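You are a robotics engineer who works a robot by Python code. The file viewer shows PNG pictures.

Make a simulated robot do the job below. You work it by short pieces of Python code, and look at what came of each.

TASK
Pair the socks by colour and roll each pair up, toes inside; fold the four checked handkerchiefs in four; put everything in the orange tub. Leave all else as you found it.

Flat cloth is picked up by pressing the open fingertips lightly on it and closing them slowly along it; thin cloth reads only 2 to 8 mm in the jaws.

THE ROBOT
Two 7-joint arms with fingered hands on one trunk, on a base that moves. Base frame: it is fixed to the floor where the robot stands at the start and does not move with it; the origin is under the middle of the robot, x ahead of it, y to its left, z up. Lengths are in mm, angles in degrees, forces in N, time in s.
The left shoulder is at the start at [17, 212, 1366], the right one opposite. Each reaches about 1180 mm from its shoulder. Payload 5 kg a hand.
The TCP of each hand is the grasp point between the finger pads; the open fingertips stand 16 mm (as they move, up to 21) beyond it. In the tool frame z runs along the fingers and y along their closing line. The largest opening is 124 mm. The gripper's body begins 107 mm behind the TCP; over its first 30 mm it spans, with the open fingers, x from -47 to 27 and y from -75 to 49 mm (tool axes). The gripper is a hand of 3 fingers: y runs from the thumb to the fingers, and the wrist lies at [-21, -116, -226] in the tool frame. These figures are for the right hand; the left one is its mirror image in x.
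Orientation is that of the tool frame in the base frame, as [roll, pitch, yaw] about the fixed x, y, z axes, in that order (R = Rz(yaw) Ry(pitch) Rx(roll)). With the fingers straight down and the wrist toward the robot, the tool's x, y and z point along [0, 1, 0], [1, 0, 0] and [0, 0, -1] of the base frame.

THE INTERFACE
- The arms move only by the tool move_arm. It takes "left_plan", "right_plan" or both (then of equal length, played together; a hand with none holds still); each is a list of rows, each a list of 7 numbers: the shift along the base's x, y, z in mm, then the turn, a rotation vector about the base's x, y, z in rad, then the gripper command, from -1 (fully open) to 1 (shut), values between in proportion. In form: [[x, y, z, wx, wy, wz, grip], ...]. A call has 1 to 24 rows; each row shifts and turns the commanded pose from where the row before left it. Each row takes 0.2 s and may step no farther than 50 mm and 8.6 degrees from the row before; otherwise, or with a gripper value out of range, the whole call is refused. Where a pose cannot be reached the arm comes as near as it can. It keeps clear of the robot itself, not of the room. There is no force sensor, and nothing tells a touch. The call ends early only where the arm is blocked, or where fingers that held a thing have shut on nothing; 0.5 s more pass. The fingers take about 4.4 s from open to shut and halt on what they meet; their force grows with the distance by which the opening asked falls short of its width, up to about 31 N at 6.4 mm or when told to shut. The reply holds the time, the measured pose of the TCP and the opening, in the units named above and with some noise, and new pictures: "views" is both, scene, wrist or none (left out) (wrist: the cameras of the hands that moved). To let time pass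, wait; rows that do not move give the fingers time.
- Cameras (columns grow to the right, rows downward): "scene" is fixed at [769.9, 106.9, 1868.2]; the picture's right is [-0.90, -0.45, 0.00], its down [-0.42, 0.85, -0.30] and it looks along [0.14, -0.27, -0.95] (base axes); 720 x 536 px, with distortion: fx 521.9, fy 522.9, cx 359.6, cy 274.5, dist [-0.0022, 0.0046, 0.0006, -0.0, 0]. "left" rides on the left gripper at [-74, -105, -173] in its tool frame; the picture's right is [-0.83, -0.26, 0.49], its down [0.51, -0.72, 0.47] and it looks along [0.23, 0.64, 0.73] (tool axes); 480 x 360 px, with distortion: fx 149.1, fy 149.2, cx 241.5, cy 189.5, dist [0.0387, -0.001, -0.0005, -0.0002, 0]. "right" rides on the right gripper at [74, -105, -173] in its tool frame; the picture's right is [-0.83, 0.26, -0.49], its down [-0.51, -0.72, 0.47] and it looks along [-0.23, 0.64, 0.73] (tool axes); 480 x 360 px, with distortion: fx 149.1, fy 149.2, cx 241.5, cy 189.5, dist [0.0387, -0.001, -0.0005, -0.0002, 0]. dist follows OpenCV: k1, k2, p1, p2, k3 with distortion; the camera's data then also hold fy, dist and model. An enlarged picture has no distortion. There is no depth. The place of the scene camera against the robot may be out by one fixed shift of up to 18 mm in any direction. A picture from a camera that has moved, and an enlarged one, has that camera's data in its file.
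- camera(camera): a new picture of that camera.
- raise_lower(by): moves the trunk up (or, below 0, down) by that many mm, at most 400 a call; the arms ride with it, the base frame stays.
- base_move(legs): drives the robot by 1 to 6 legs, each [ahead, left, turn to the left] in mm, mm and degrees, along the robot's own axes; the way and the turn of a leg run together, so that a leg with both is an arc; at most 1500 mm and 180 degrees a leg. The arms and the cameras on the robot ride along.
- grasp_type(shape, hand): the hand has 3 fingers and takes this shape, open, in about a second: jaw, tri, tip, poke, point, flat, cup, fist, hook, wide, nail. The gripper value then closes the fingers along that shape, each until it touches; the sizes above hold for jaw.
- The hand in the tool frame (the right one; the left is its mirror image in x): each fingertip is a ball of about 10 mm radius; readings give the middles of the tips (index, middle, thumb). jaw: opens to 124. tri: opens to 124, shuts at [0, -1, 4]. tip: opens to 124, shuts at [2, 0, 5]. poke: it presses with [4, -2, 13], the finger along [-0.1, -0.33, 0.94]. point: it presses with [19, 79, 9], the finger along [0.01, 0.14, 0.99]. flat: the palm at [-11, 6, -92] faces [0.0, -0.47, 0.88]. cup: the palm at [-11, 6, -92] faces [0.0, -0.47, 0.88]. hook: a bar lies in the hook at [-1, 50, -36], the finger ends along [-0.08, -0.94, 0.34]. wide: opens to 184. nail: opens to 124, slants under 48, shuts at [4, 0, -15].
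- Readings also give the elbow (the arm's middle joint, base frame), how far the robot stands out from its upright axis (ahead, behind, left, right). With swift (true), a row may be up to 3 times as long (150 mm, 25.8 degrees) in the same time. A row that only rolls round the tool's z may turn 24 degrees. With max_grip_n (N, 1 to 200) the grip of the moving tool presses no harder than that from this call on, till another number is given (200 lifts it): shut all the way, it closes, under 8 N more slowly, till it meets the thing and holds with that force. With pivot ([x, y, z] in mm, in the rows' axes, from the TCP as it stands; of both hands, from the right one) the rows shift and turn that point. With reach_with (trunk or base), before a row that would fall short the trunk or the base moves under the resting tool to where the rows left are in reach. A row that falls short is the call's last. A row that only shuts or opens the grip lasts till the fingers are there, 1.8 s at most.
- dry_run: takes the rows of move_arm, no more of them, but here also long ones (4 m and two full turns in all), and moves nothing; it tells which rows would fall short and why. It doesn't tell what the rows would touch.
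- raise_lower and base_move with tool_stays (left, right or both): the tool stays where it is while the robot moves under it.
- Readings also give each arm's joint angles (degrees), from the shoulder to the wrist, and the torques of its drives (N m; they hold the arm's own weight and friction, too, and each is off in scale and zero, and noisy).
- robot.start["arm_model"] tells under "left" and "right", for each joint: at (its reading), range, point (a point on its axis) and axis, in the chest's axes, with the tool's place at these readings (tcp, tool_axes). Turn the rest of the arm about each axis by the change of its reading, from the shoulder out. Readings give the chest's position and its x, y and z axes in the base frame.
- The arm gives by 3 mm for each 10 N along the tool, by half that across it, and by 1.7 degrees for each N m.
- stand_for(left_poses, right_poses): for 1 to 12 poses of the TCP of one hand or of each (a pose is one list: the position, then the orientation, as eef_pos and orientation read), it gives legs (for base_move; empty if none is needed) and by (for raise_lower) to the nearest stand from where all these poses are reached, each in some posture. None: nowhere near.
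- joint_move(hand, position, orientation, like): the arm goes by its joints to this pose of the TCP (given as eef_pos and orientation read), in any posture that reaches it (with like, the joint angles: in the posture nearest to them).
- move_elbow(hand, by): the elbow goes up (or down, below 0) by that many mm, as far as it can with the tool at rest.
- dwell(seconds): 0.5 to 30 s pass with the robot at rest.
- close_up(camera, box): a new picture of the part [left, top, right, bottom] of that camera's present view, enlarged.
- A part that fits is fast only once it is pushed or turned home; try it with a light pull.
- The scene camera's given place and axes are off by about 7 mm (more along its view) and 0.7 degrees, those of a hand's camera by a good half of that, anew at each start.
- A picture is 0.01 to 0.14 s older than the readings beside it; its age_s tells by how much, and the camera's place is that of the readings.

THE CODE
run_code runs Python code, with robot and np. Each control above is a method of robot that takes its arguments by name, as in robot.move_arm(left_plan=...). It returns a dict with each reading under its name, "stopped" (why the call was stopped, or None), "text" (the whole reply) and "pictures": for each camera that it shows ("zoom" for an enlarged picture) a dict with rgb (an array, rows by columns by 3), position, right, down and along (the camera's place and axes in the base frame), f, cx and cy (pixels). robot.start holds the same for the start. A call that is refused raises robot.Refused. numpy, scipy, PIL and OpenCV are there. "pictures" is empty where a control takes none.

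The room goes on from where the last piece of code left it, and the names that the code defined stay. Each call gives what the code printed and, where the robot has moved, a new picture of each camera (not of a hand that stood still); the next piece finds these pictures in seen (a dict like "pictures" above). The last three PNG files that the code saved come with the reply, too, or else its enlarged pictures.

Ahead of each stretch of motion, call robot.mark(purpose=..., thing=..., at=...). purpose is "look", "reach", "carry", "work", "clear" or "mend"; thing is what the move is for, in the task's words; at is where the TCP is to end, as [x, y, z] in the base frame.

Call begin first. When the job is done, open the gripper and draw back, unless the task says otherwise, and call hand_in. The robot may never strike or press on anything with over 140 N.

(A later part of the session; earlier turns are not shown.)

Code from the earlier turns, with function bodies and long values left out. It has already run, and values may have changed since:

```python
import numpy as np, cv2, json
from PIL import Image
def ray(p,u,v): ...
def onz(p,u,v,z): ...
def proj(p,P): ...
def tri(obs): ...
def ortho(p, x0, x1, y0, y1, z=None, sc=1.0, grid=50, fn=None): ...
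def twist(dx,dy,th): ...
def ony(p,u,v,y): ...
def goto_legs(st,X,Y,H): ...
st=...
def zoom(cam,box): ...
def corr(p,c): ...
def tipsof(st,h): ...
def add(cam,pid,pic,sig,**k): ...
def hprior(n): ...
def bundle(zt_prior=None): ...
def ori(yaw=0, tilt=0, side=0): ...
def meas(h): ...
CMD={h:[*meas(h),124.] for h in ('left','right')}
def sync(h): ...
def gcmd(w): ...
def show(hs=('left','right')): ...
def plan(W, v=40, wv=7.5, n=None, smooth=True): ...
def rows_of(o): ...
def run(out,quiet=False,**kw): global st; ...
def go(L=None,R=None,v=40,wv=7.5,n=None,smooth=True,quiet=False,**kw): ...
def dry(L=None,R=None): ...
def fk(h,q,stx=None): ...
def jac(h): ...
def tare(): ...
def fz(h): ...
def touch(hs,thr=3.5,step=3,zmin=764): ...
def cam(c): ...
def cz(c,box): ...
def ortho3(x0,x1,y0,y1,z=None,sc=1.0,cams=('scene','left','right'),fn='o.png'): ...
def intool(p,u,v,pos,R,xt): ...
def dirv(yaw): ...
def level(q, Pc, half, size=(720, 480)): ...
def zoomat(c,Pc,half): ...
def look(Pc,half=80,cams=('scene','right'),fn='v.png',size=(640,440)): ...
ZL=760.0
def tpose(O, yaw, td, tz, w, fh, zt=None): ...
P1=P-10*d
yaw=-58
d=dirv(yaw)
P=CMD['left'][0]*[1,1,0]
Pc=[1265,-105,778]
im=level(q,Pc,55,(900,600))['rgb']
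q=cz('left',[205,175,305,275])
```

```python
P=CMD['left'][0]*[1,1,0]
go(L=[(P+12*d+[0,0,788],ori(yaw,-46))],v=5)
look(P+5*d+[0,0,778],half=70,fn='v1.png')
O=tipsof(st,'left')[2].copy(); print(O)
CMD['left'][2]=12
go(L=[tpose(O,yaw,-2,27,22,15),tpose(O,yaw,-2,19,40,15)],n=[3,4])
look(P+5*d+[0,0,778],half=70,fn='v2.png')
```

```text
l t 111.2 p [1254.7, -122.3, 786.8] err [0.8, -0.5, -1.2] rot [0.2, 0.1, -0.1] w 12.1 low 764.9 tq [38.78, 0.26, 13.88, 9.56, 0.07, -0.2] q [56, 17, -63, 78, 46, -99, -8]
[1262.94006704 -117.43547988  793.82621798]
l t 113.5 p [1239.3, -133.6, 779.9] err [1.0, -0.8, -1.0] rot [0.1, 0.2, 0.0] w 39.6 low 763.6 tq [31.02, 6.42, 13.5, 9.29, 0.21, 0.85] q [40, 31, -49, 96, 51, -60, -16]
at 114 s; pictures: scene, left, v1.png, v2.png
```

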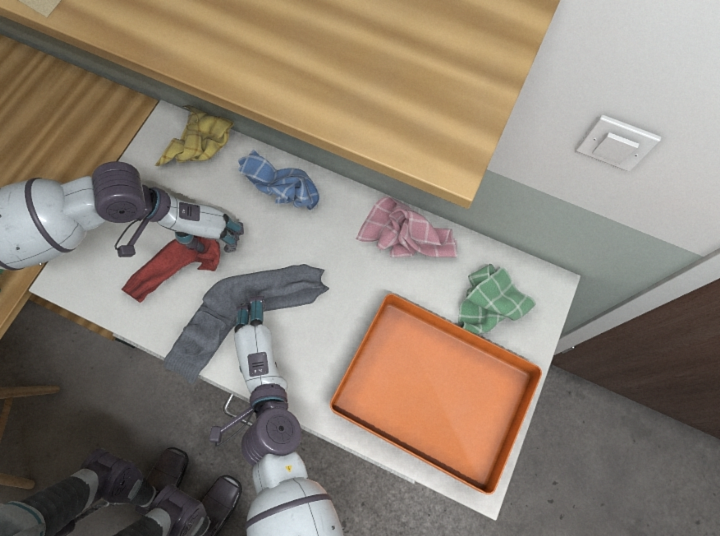

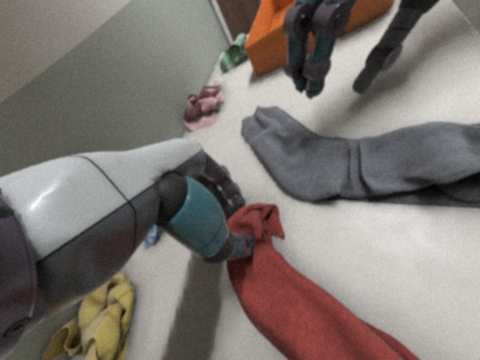

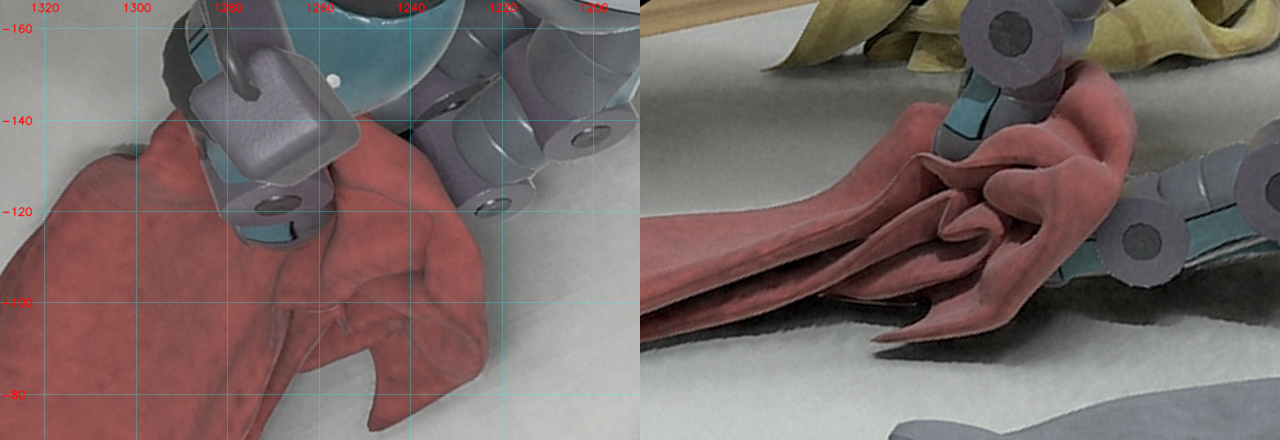

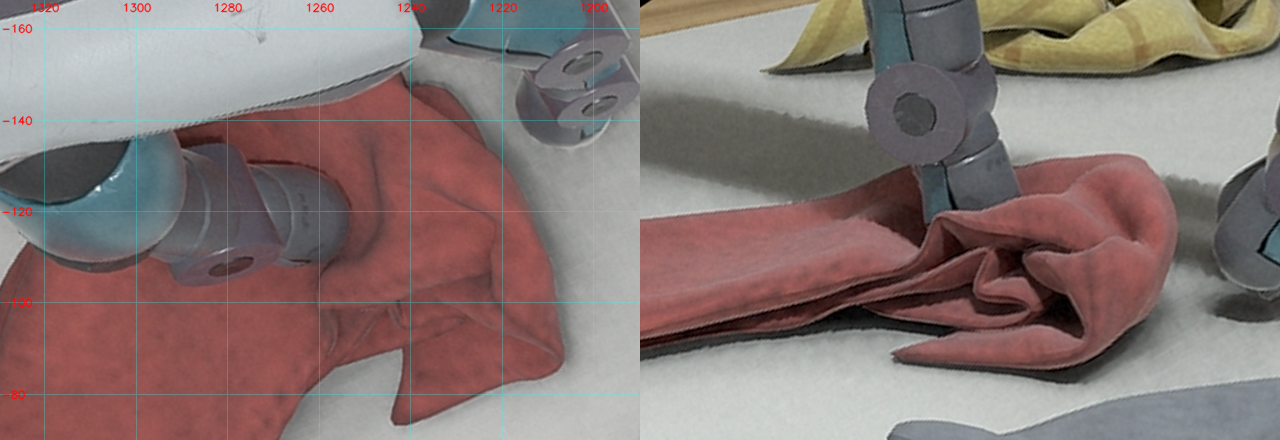

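```python
yaw=-48; d=dirv(yaw)
go(L=[([1246,-126,812],ori(-55,0),52),([1252,-110,818],ori(yaw,12),70)],n=[3,3])
look([1250,-110,778],half=80,fn='v1.png')
ortho3(1170,1400,-200,70,sc=2.2,cams=('scene','left'))
```

```text
l t 115.3 p [1252.9, -111.2, 816.8] err [0.9, -1.2, -1.2] rot [0.0, 0.3, 0.0] w 67.7 low 792.8 tq [25.75, 9.73, 12.72, 12.58, 0.25, 1.57] q [28, 37, -41, 108, 44, -47, -6]
at 115 s; pictures: scene, left, v1.png, o.png
```

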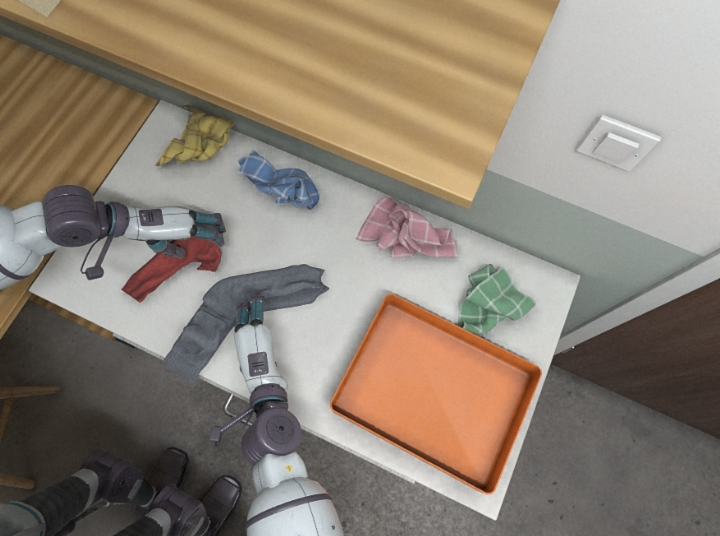

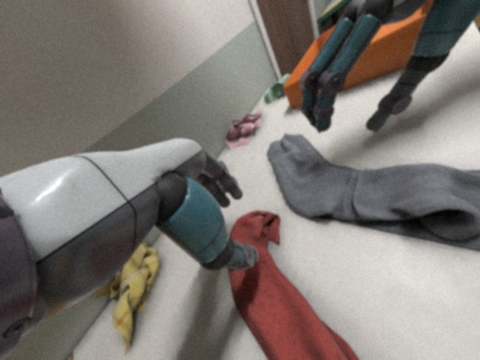

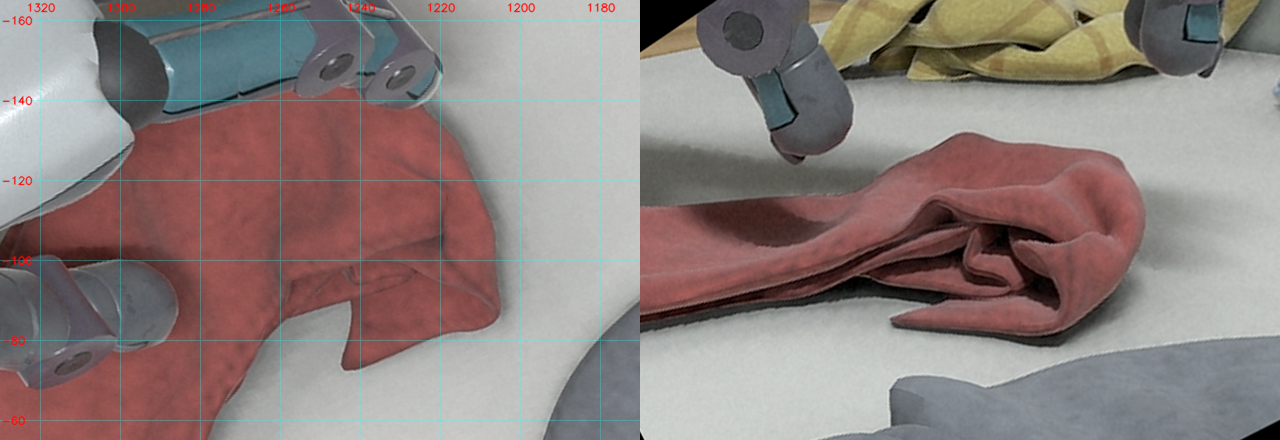

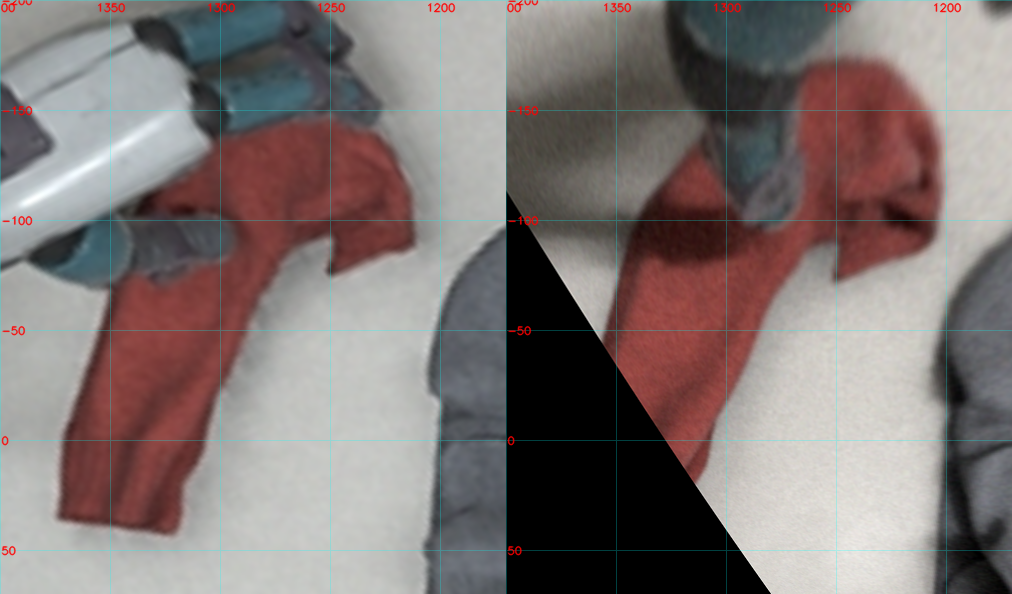

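```python
yaw=-47; d=dirv(yaw); O=np.array([1296,-78,0.])
go(L=[tpose(O,yaw,0,40,84,48)],n=[3],quiet=True); tare()
go(L=[tpose(O,yaw,0,12,84,17)],v=8); print(fz('left'),st['left_fingertips'])
go(L=[tpose(O,yaw,8,12,45,16)],n=[8]); print(fz('left'),st['left_fingertips'])
look([1262,-108,780],half=80,fn='v1.png')
```

```text
l t 117.7 p [1258.1, -114.2, 778.5] err [0.6, -0.3, 0.1] rot [0.1, -0.2, -0.2] w 83.9 low 761.4 tq [23.48, 10.25, 10.17, 8.28, -0.21, 0.76] q [31, 34, -44, 103, 42, -54, -5]
7.0 [[-9.1, 50.8, 4.8], [15.2, 52.0, 4.9], [1.0, -53.1, 3.9]]
l t 119.8 p [1267.1, -106.7, 777.2] err [1.2, -0.7, -0.7] rot [0.1, -0.1, -0.2] w 38.7 low 763.8 tq [24.29, 8.93, 11.63, 10.17, -0.2, 1.11] q [30, 36, -43, 104, 43, -52, -6]
3.8 [[-8.2, 26.2, 4.7], [15.8, 28.4, 4.3], [-1.9, -23.0, 1.4]]
at 120 s; pictures: scene, left, v1.png
```

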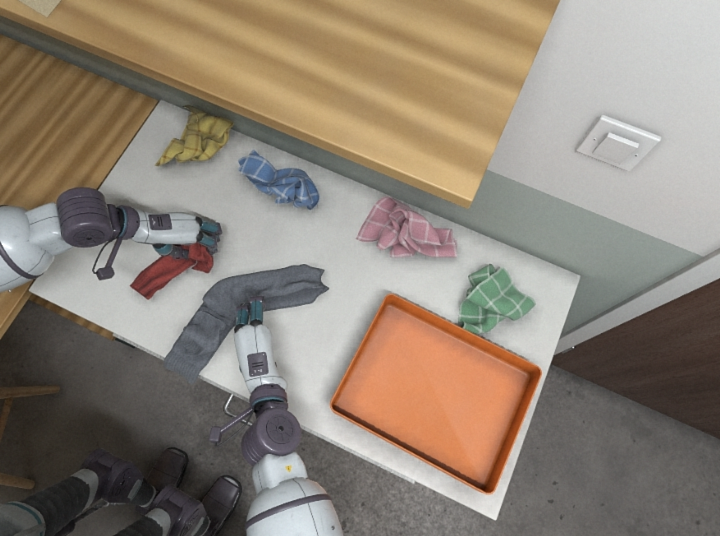

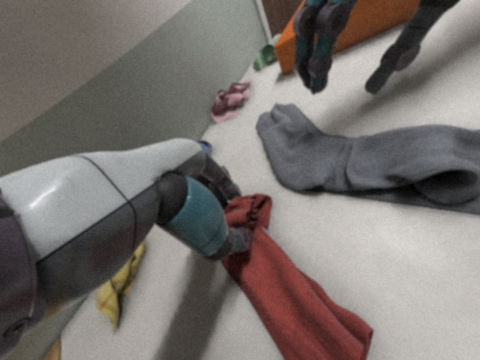

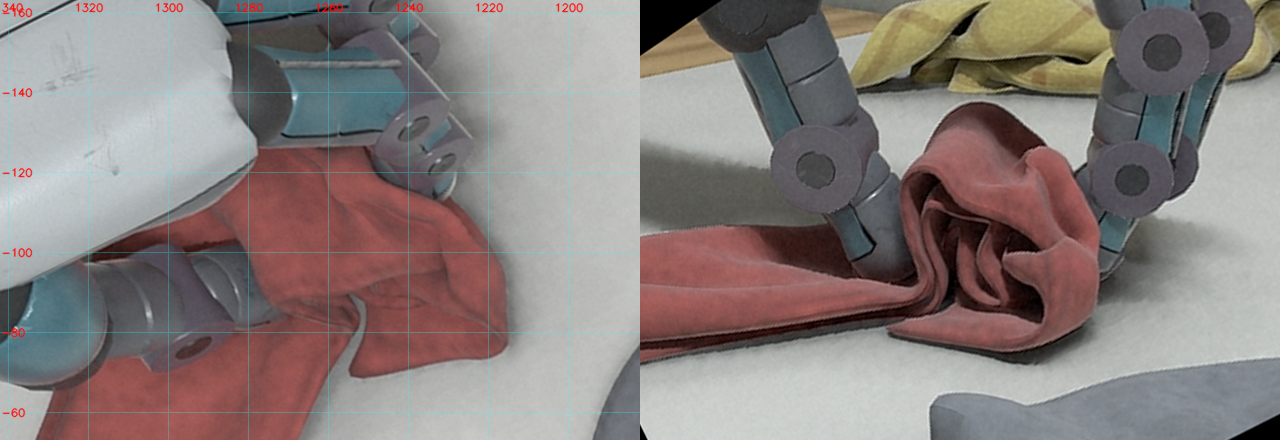

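```python
go(L=[tpose(O,yaw,10,13,24,16)],n=[4]); print(st['left_fingertips'])
P=CMD['left'][0]*[1,1,0]
yaw2=-38; d=dirv(yaw2)
go(L=[(P+2*d+[0,0,792],ori(-43,-24)),(P+8*d+[0,0,793],ori(yaw2,-52))],wv=6.5); print(st['left_fingertips'])
look([1262,-108,785],half=80,fn='v1.png')
```

```text
l t 121.1 p [1273.6, -100.4, 776.6] err [1.4, -0.2, -1.8] rot [0.2, 0.2, -0.3] w 27.0 low 764.5 tq [24.07, 10.38, 13.34, 10.37, 0.04, 1.29] q [28, 37, -43, 105, 43, -50, -6]
[[-9.0, 18.5, 2.4], [15.1, 23.0, 3.9], [-0.5, -15.3, 0.5]]
l t 123.7 p [1267.4, -107.9, 792.1] err [0.1, -1.4, -0.9] rot [0.0, 0.0, -0.0] w 17.8 low 764.1 tq [36.08, 1.37, 10.98, 8.0, -0.39, -0.5] q [54, 16, -56, 74, 44, -106, 6]
[[-8.4, 18.5, 5.5], [14.6, 17.8, 3.2], [-0.3, -18.7, 4.5]]
at 124 s; pictures: scene, left, v1.png
```

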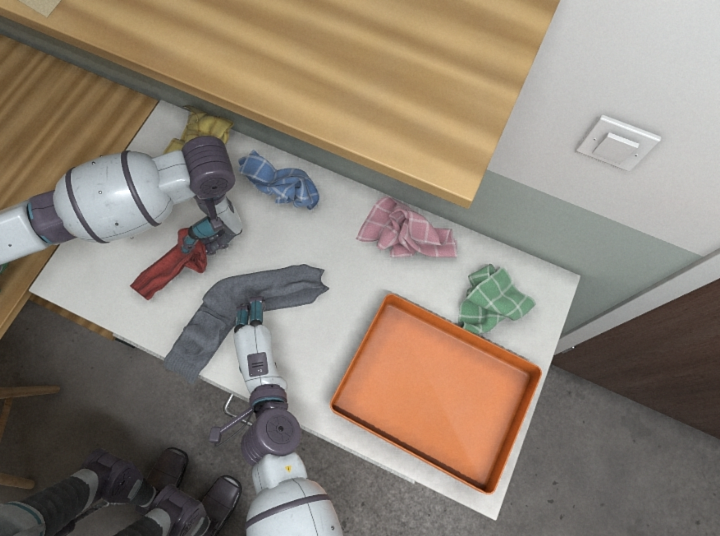

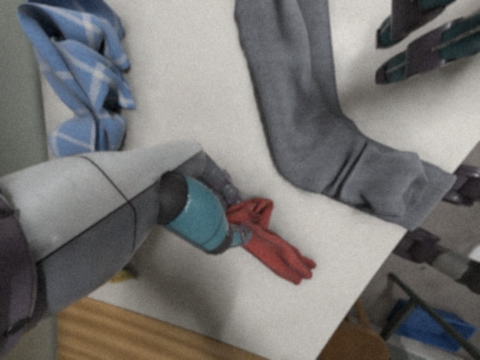

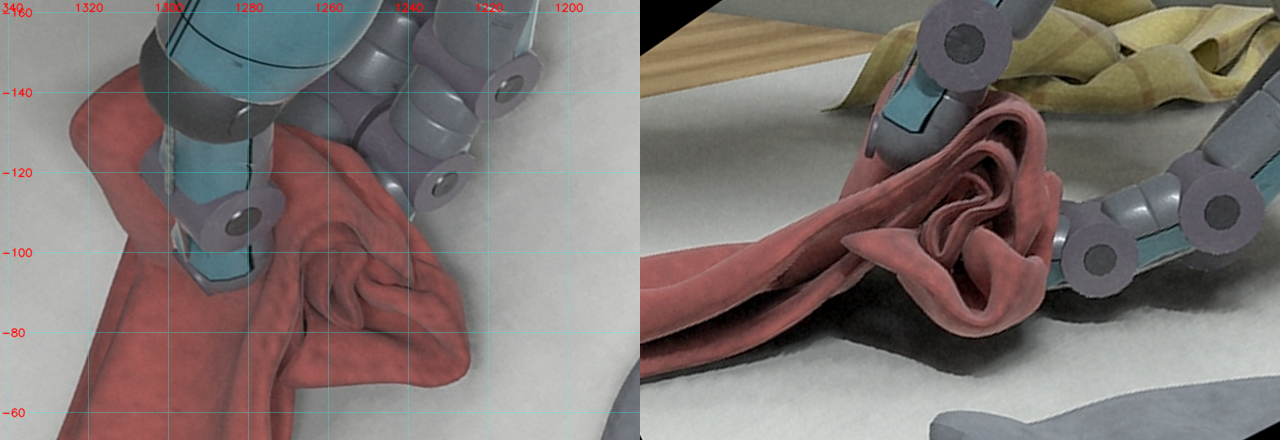

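```python
yaw=yaw2
O=tipsof(st,'left')[2].copy(); print(O)
CMD['left'][2]=20
go(L=[tpose(O,yaw,5,39,30,15),tpose(O,yaw,14,29,48,15)],n=[3,4])
look([1262,-112,780],half=80,fn='v1.png')
go(L=[tpose(O,yaw,34,27,52,17)],v=5)
look([1262,-112,780],half=80,fn='v2.png')
```

```text
[1276.43479243  -95.84871225  804.06532445]
l t 126.0 p [1247.9, -135.0, 783.4] err [1.6, -0.6, -2.4] rot [0.1, 0.2, 0.0] w 44.6 low 762.4 tq [31.07, 5.87, 13.98, 11.32, -0.2, 1.15] q [39, 28, -47, 98, 36, -71, 8]
l t 127.3 p [1234.1, -152.2, 782.8] err [1.4, -0.3, -3.0] rot [0.0, 0.1, 0.0] w 50.4 low 763.7 tq [30.11, 5.26, 13.34, 11.76, -0.3, 1.33] q [39, 27, -47, 97, 35, -67, 7]
at 127 s; pictures: scene, left, v1.png, v2.png
```

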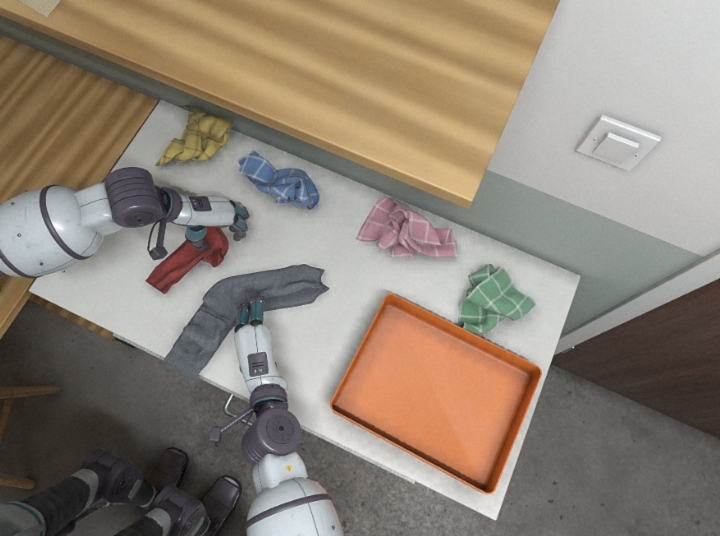

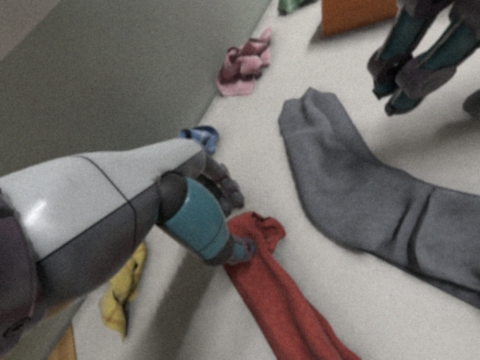

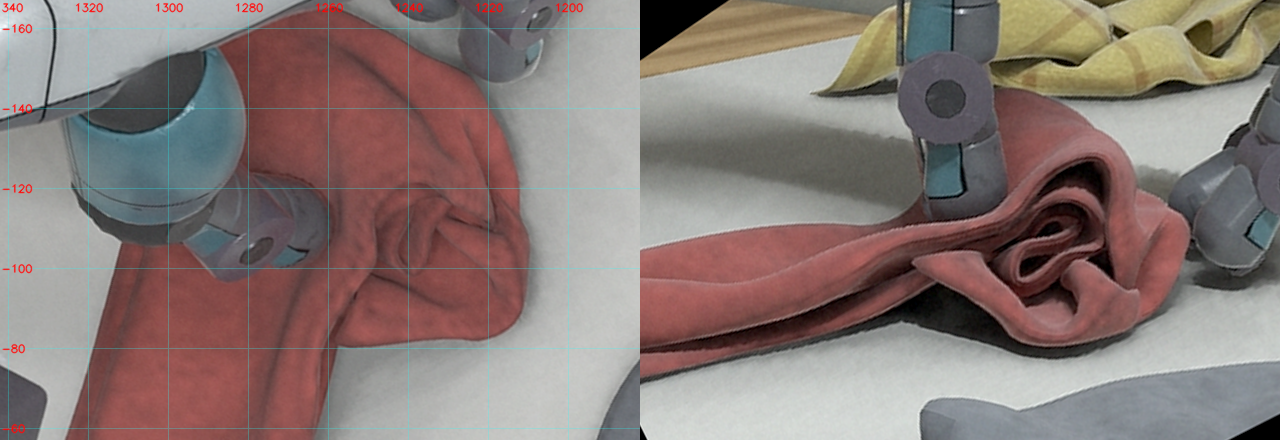

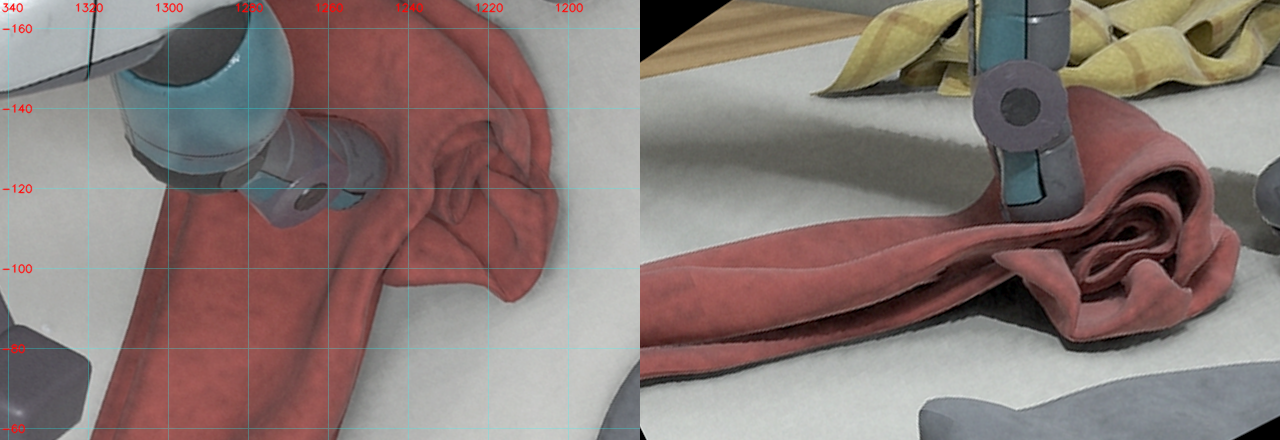

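```python
go(L=[([1238,-146,818],ori(-38,0),60),([1245,-135,822],ori(-38,8),82)],n=[3,4])
look([1250,-130,780],half=80,fn='v1.png')
ortho3(1170,1400,-220,50,z=775,sc=2.2,cams=('scene','left'))
```

```text
l t 129.3 p [1246.6, -136.2, 820.3] err [1.6, -1.2, -1.7] rot [-0.2, 0.0, -0.0] w 81.9 low 799.3 tq [26.96, 9.41, 13.19, 11.37, -0.18, 1.58] q [31, 33, -42, 107, 32, -54, 8]
at 129 s; pictures: scene, left, v1.png, o.png
```

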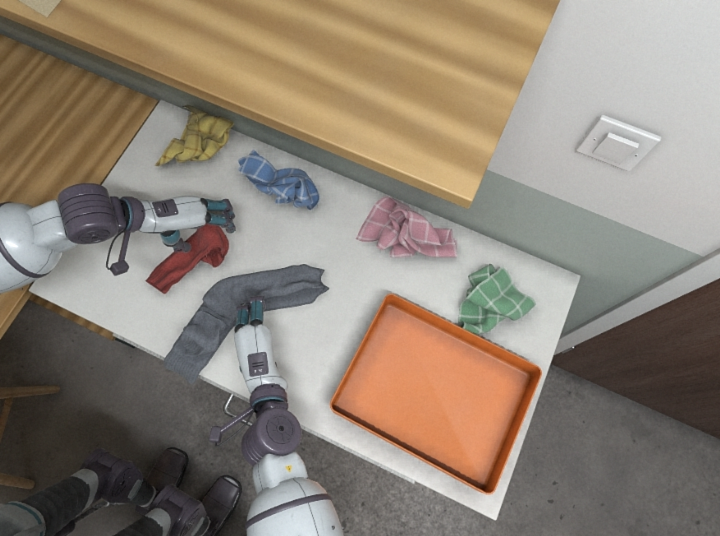

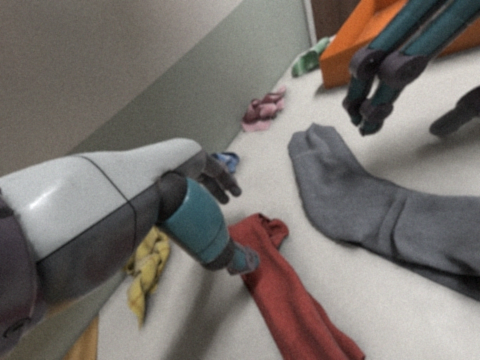

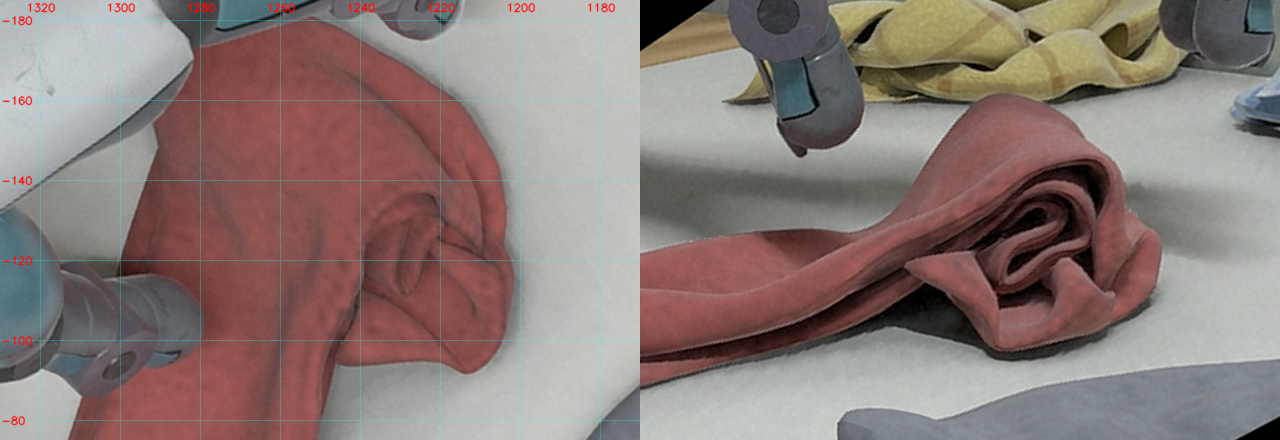

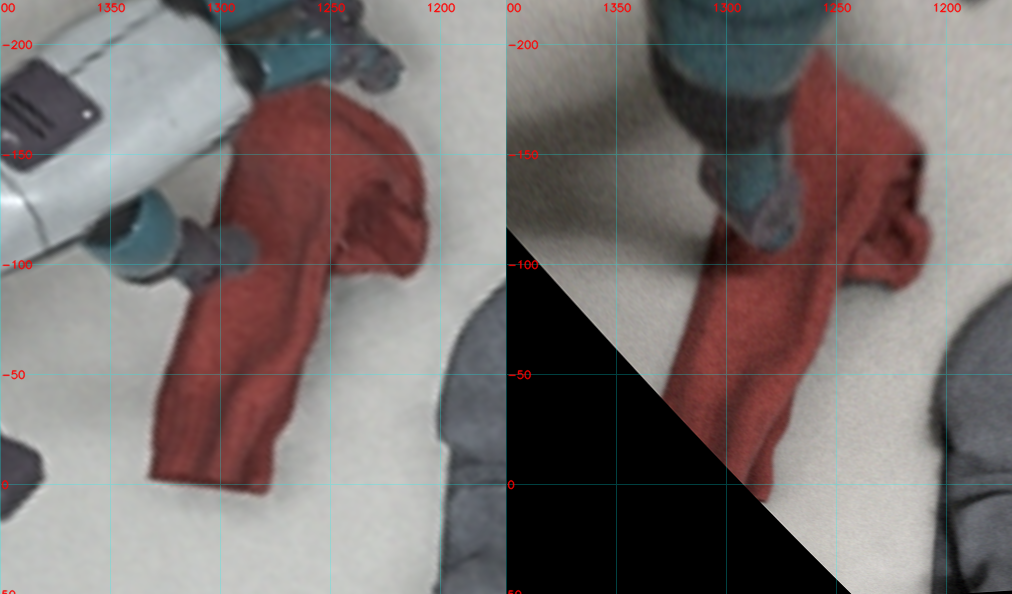

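```python
yaw=-34; d=dirv(yaw); O=np.array([1272,-86,0.])
go(L=[tpose(O,yaw,0,42,86,56),tpose(O,yaw,0,12.5,86,20)],n=[2,4],quiet=True)
go(L=[tpose(O,yaw,0,12.5,40,22),tpose(O,yaw,0,13.5,25,22)],n=[9,3]); print(st['left_fingertips'])
look([1255,-110,783],half=80,fn='v1.png')
P=CMD['left'][0]*[1,1,0]
yaw2=-30; d=dirv(yaw2)
go(L=[(P+1*d+[0,0,792],ori(-32,-20)),(P+6*d+[0,0,794],ori(yaw2,-52))],wv=6.5); print(st['left_fingertips'])
look([1255,-110,783],half=80,fn='v2.png')
```

```text
l t 134.1 p [1261.4, -104.3, 782.1] err [1.8, 0.1, 0.4] rot [0.2, 0.0, -0.0] w 25.9 low 762.5 tq [19.98, 10.11, 9.7, 10.35, -0.52, 1.05] q [22, 34, -39, 109, 24, -46, 12]
[[-7.9, 22.1, 4.8], [15.7, 21.6, 5.2], [-0.8, -25.7, 4.0]]
l t 137.5 p [1257.6, -110.6, 791.4] err [1.0, -1.0, -2.6] rot [-0.0, 0.1, 0.2] w 16.4 low 766.4 tq [38.28, -1.04, 12.37, 9.16, -0.05, -0.46] q [52, 14, -51, 73, 42, -108, 11]
[[-8.7, 14.9, 5.1], [16.1, 16.1, 3.8], [-1.1, -20.9, 3.0]]
at 138 s; pictures: scene, left, v1.png, v2.png
```

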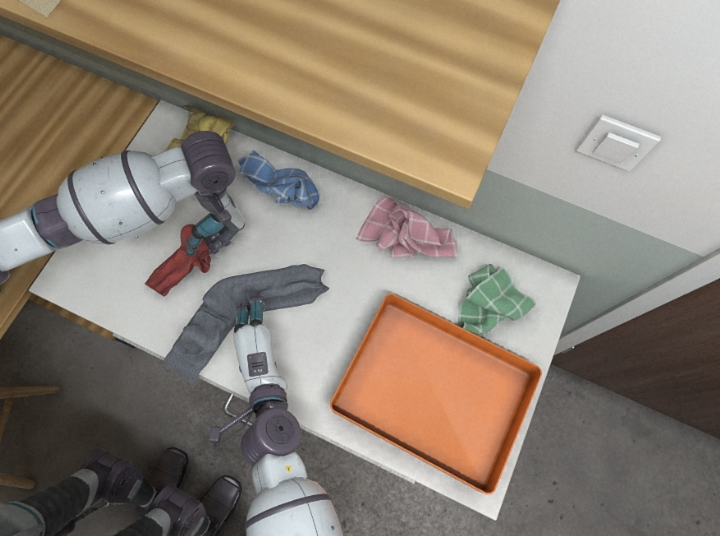

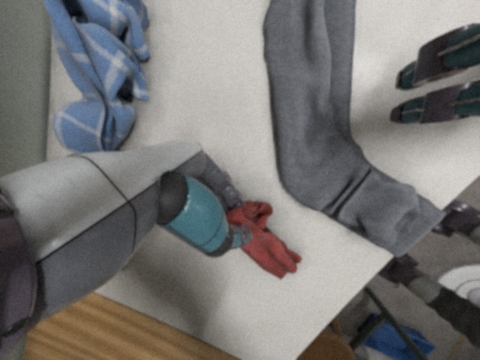

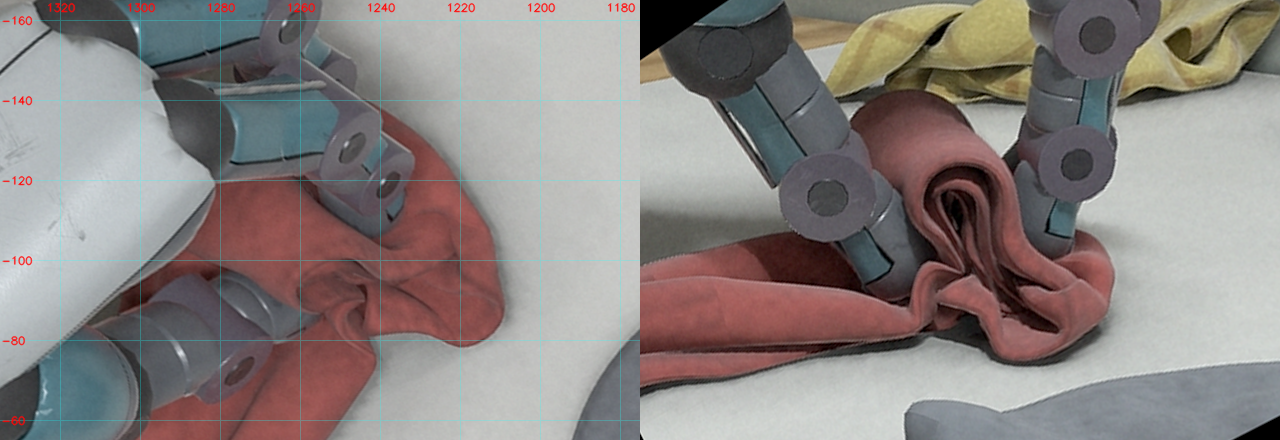

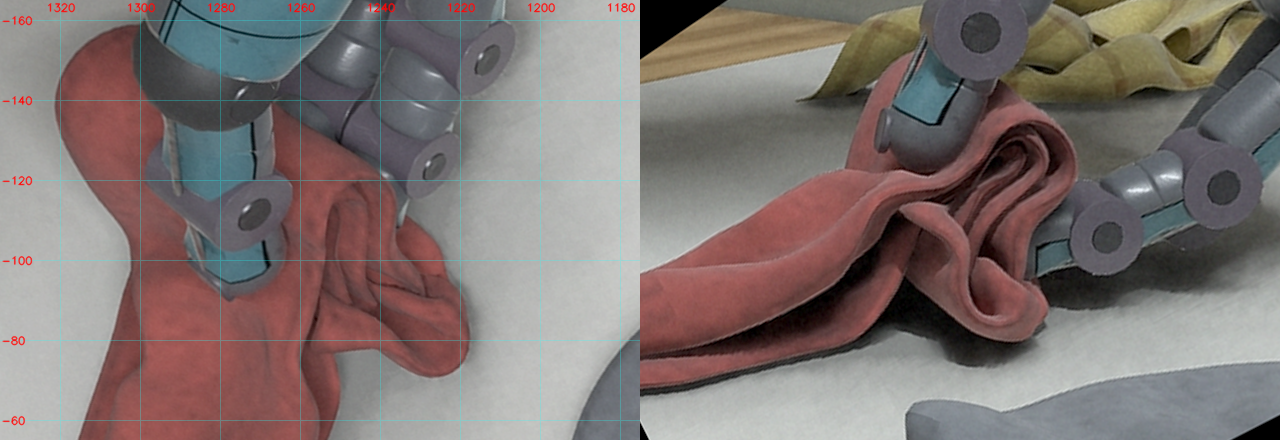

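```python
yaw=yaw2; d=dirv(yaw)
O=tipsof(st,'left')[2].copy(); print(O)
CMD['left'][2]=18
go(L=[tpose(O,yaw,7,41,30,18),tpose(O,yaw,16,32,52,14.5)],n=[3,5])
look([1250,-120,780],half=80,fn='v1.png')
```

```text
[1264.24982496  -96.82661808  805.99773196]
l t 139.9 p [1239.6, -142.9, 785.8] err [1.7, -0.4, -1.2] rot [0.2, -0.0, -0.0] w 49.9 low 763.2 tq [30.57, 4.9, 12.55, 11.69, -0.13, 0.74] q [39, 25, -46, 97, 31, -76, 15]
at 140 s; pictures: scene, left, v1.png
```

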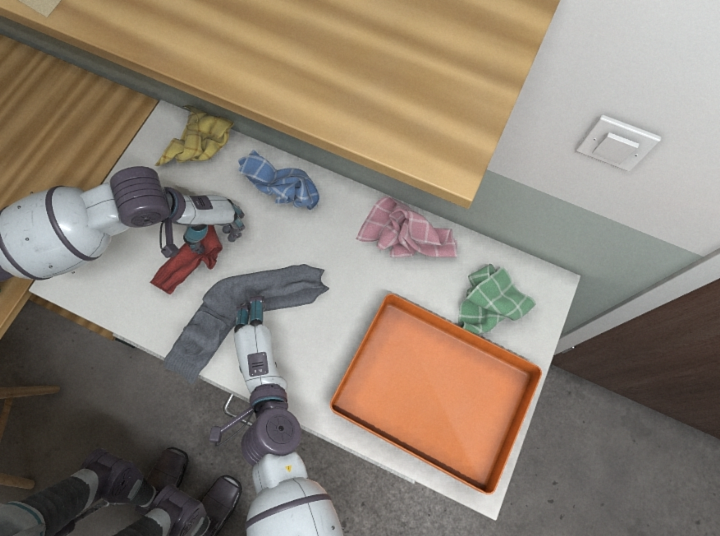

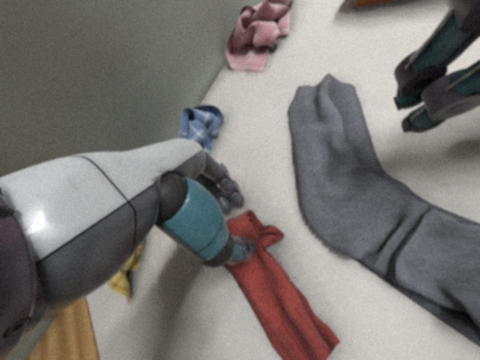

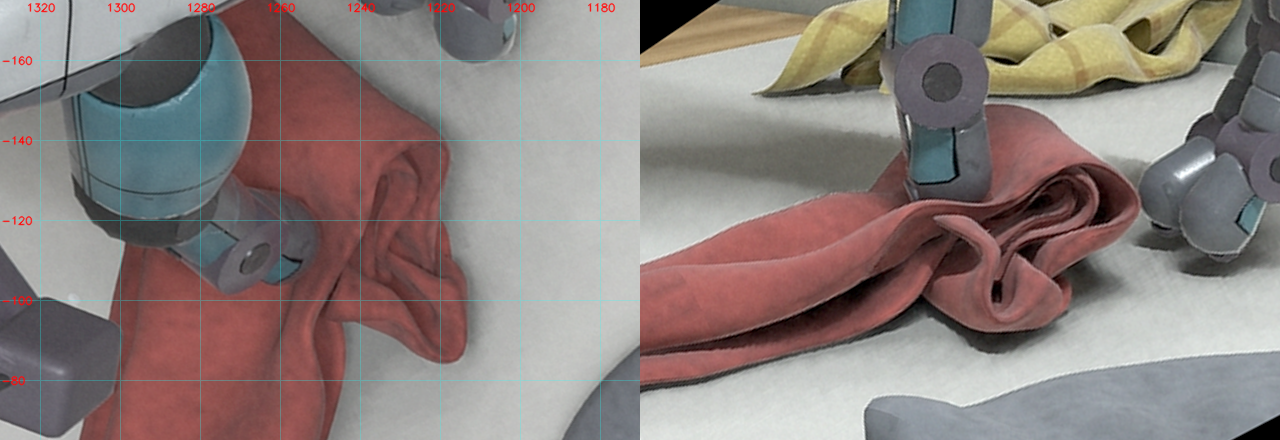

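```python
yaw=-26; d=dirv(yaw); O=np.array([1266,-82,0.])
go(L=[tpose(O,yaw,22,50,58,44),tpose(O,yaw,2,42,64,48),tpose(O,yaw,0,12.5,64,12.5)],n=[3,3,5],quiet=True)
look([1250,-115,780],half=80,fn='v1.png')
go(L=[tpose(O,yaw,0,12.5,40,12),tpose(O,yaw,0,14,26,12)],n=[6,3]); print(st['left_fingertips'])
look([1255,-105,783],half=80,fn='v2.png')
```

```text
l t 145.2 p [1257.0, -104.9, 775.2] err [1.5, -1.3, -1.7] rot [0.2, 0.0, -0.1] w 23.4 low 761.0 tq [25.1, 6.69, 10.73, 12.24, -0.39, 1.19] q [28, 30, -42, 107, 22, -64, 21]
[[-7.5, 16.8, 3.0], [14.9, 20.4, 4.0], [-0.6, -15.0, 2.2]]
at 146 s; pictures: scene, left, v1.png, v2.png
```

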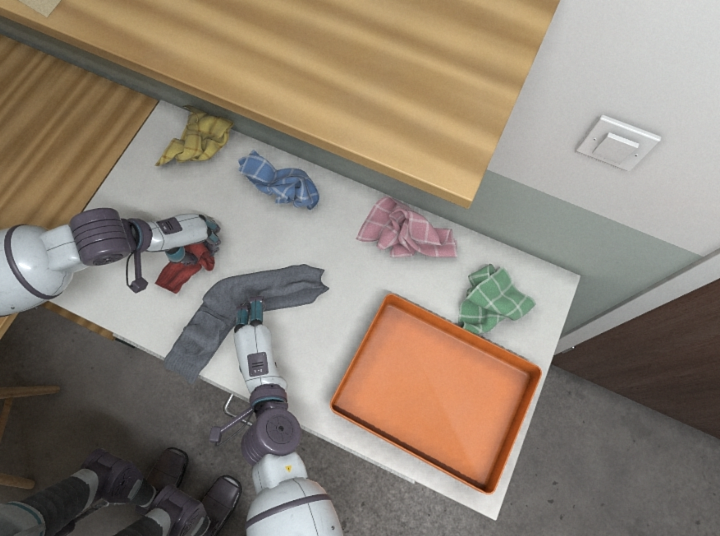

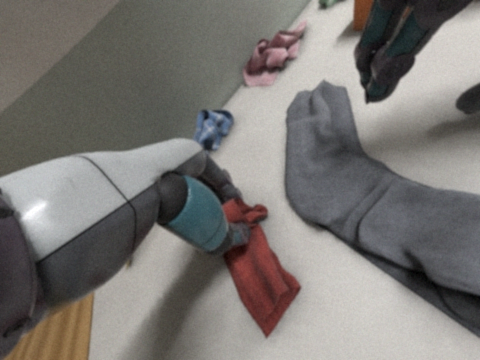

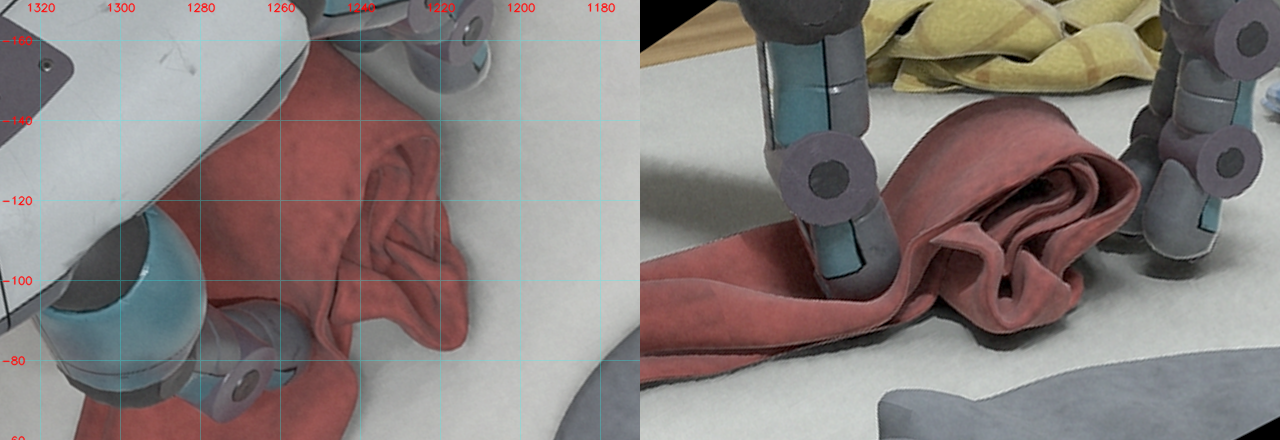

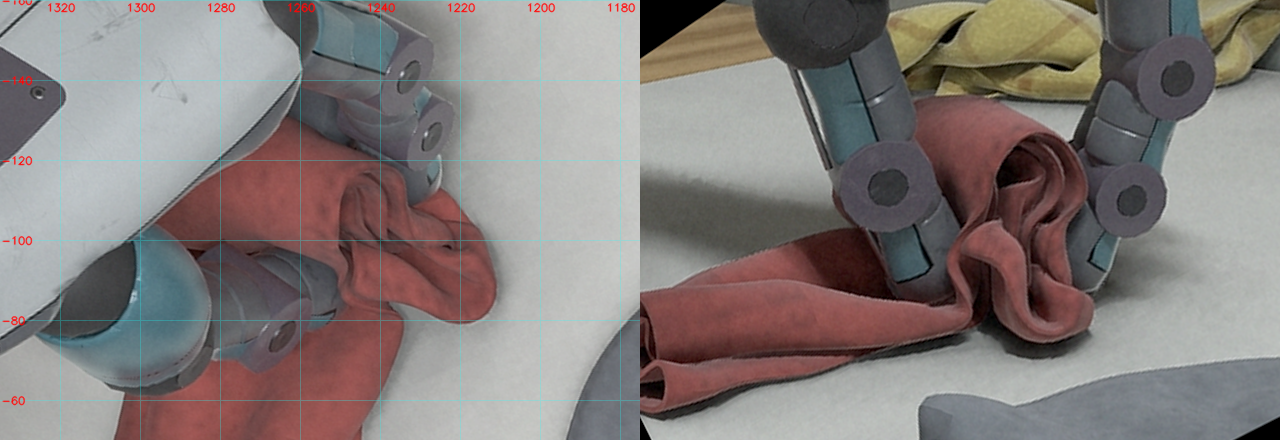

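```python
P=CMD['left'][0]*[1,1,0]
go(L=[(P+1*d+[0,0,789],ori(yaw,-26)),(P+5*d+[0,0,793],ori(yaw,-52))],wv=7,quiet=True)
O=tipsof(st,'left')[2].copy(); print(O)
CMD['left'][2]=20
go(L=[tpose(O,yaw,9,41,32,16),tpose(O,yaw,22,30,54,15)],n=[3,5],quiet=True)
look([1250,-115,780],half=80,fn='v1.png')
go(L=[tpose(O,yaw,18,56,60,56),tpose(O,yaw,-12,45,66,66)],n=[3,3])
look([1250,-115,780],half=80,fn='v2.png')
```

```text
[1261.10492915  -95.53607595  805.27547721]
l t 151.6 p [1250.2, -122.5, 817.9] err [2.1, -0.3, -1.5] rot [-0.2, 0.1, -0.2] w 64.4 low 793.3 tq [23.52, 5.84, 11.2, 12.35, -0.76, 1.65] q [23, 32, -39, 112, 14, -50, 24]
at 152 s; pictures: scene, left, v1.png, v2.png
```

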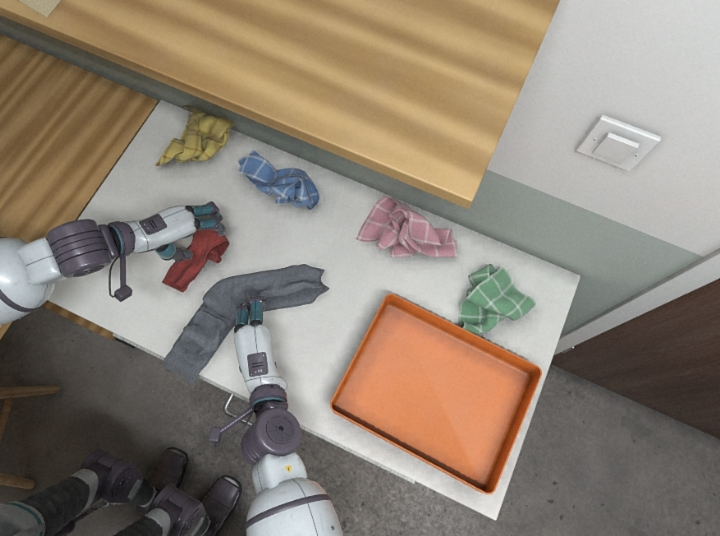

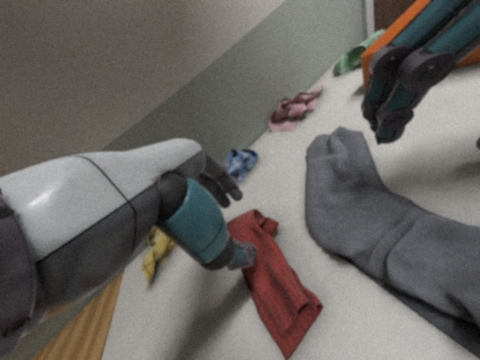

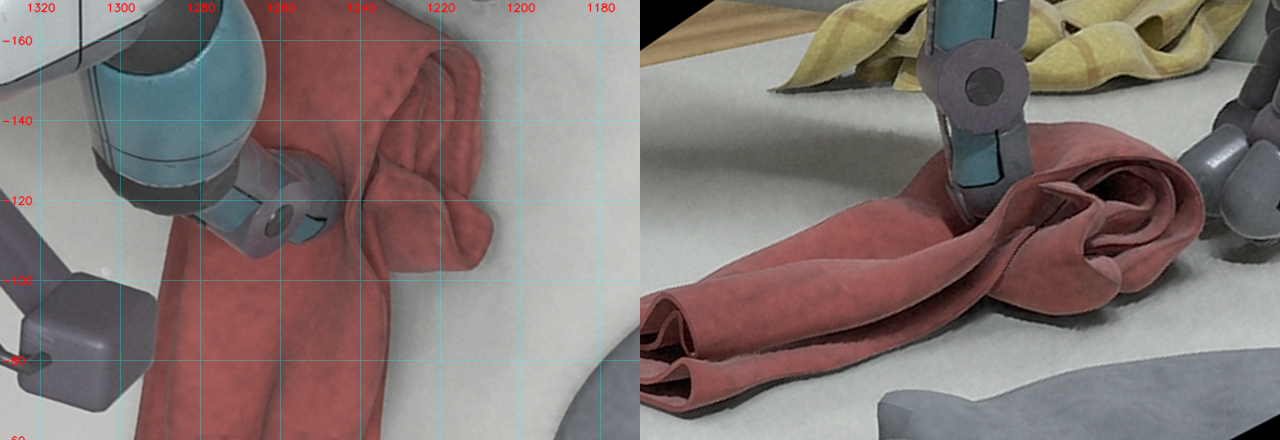

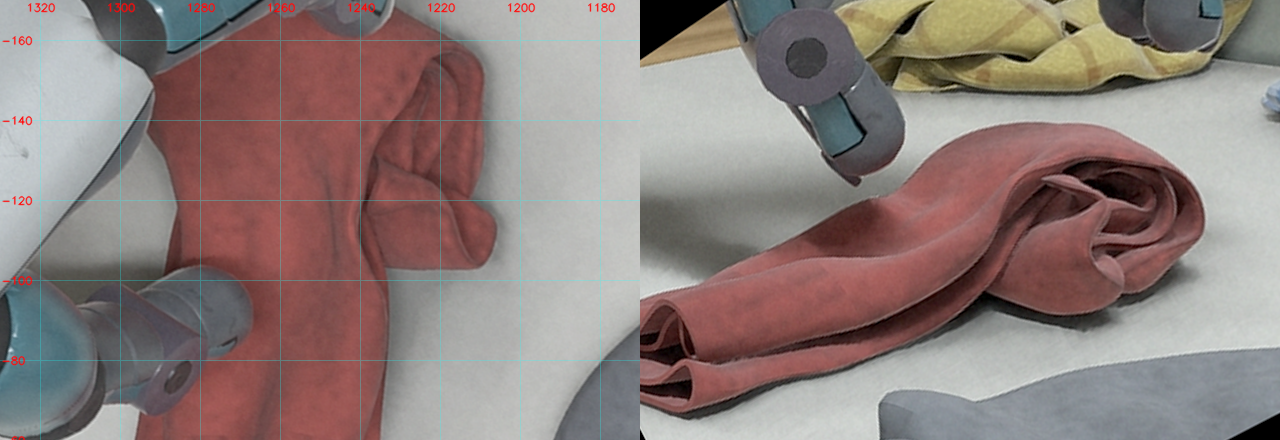

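```python
yaw=-20; d=dirv(yaw); O=np.array([1264,-93,0.])
go(L=[tpose(O,yaw,0,40,72,58),tpose(O,yaw,0,13,72,27)],n=[2,4],quiet=True)
go(L=[tpose(O,yaw,0,13,48,19),tpose(O,yaw,0,14,27,16)],n=[6,4]); print(st['left_fingertips'])
look([1255,-115,783],half=80,fn='v1.png')
```

```text
l t 155.9 p [1257.0, -116.1, 777.4] err [1.3, -0.4, -1.5] rot [0.1, 0.1, -0.1] w 26.8 low 764.1 tq [23.11, 6.35, 9.33, 11.62, -0.42, 0.94] q [25, 28, -40, 108, 14, -61, 26]
[[-9.2, 17.8, 4.7], [15.5, 22.8, 4.2], [-1.2, -16.8, 0.7]]
at 156 s; pictures: scene, left, v1.png
```

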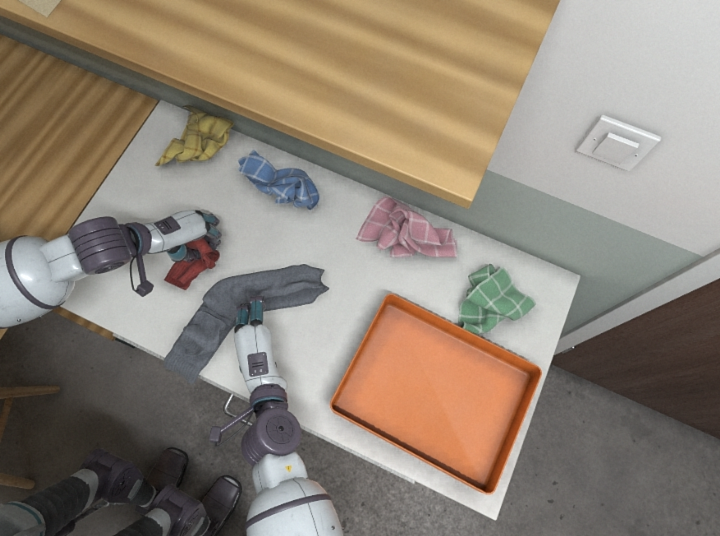

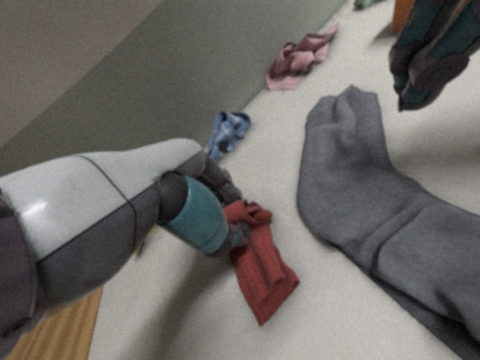

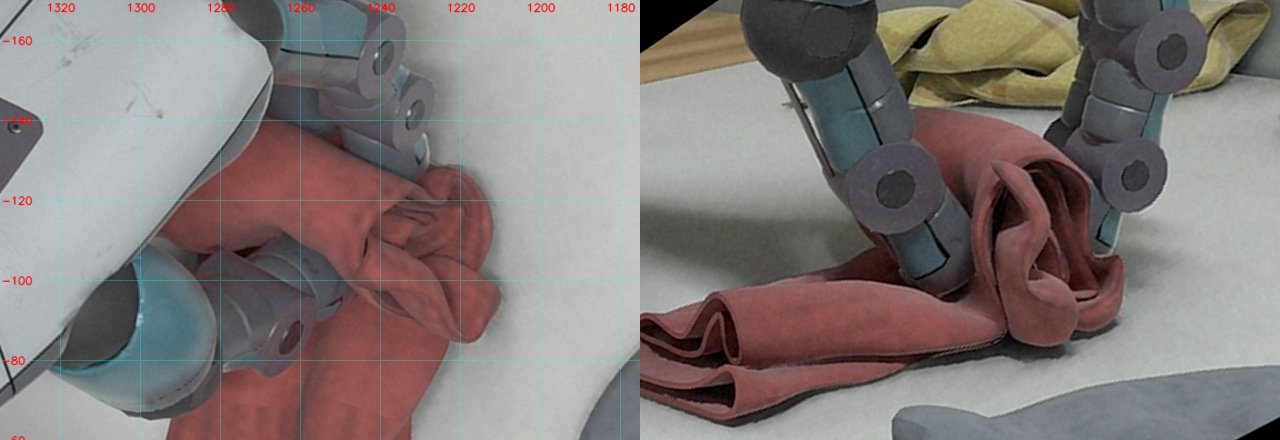

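```python
def rollover(yaw,zlift=793,tl=-52,fwd=22,th=30,wrel=54,w0=20):
    d=dirv(yaw); P=CMD['left'][0]*[1,1,0]
    go(L=[(P+1*d+[0,0,zlift-3],ori(yaw,tl/2)),(P+5*d+[0,0,zlift],ori(yaw,tl))],wv=7,quiet=True)
    O=tipsof(st,'left')[2].copy(); CMD['left'][2]=w0; h0=O[2]-ZL
    go(L=[tpose(O,yaw,fwd*.4,h0-4,w0+12,16),tpose(O,yaw,fwd,th,wrel,15)],n=[3,5],quiet=True)
    return O
O=rollover(-18); yaw=-18
look([1250,-125,780],half=80,fn='v1.png')
go(L=[tpose(O,yaw,18,56,60,56),tpose(O,yaw,-10,47,66,66)],n=[3,3])
look([1250,-125,780],half=80,fn='v2.png')
```

```text
l t 162.1 p [1250.9, -137.7, 818.8] err [1.5, -0.8, -1.6] rot [0.1, -0.1, -0.2] w 65.0 low 794.8 tq [25.07, 6.01, 10.38, 13.87, -0.77, 1.38] q [24, 29, -40, 111, 7, -56, 32]
at 162 s; pictures: scene, left, v1.png, v2.png
```

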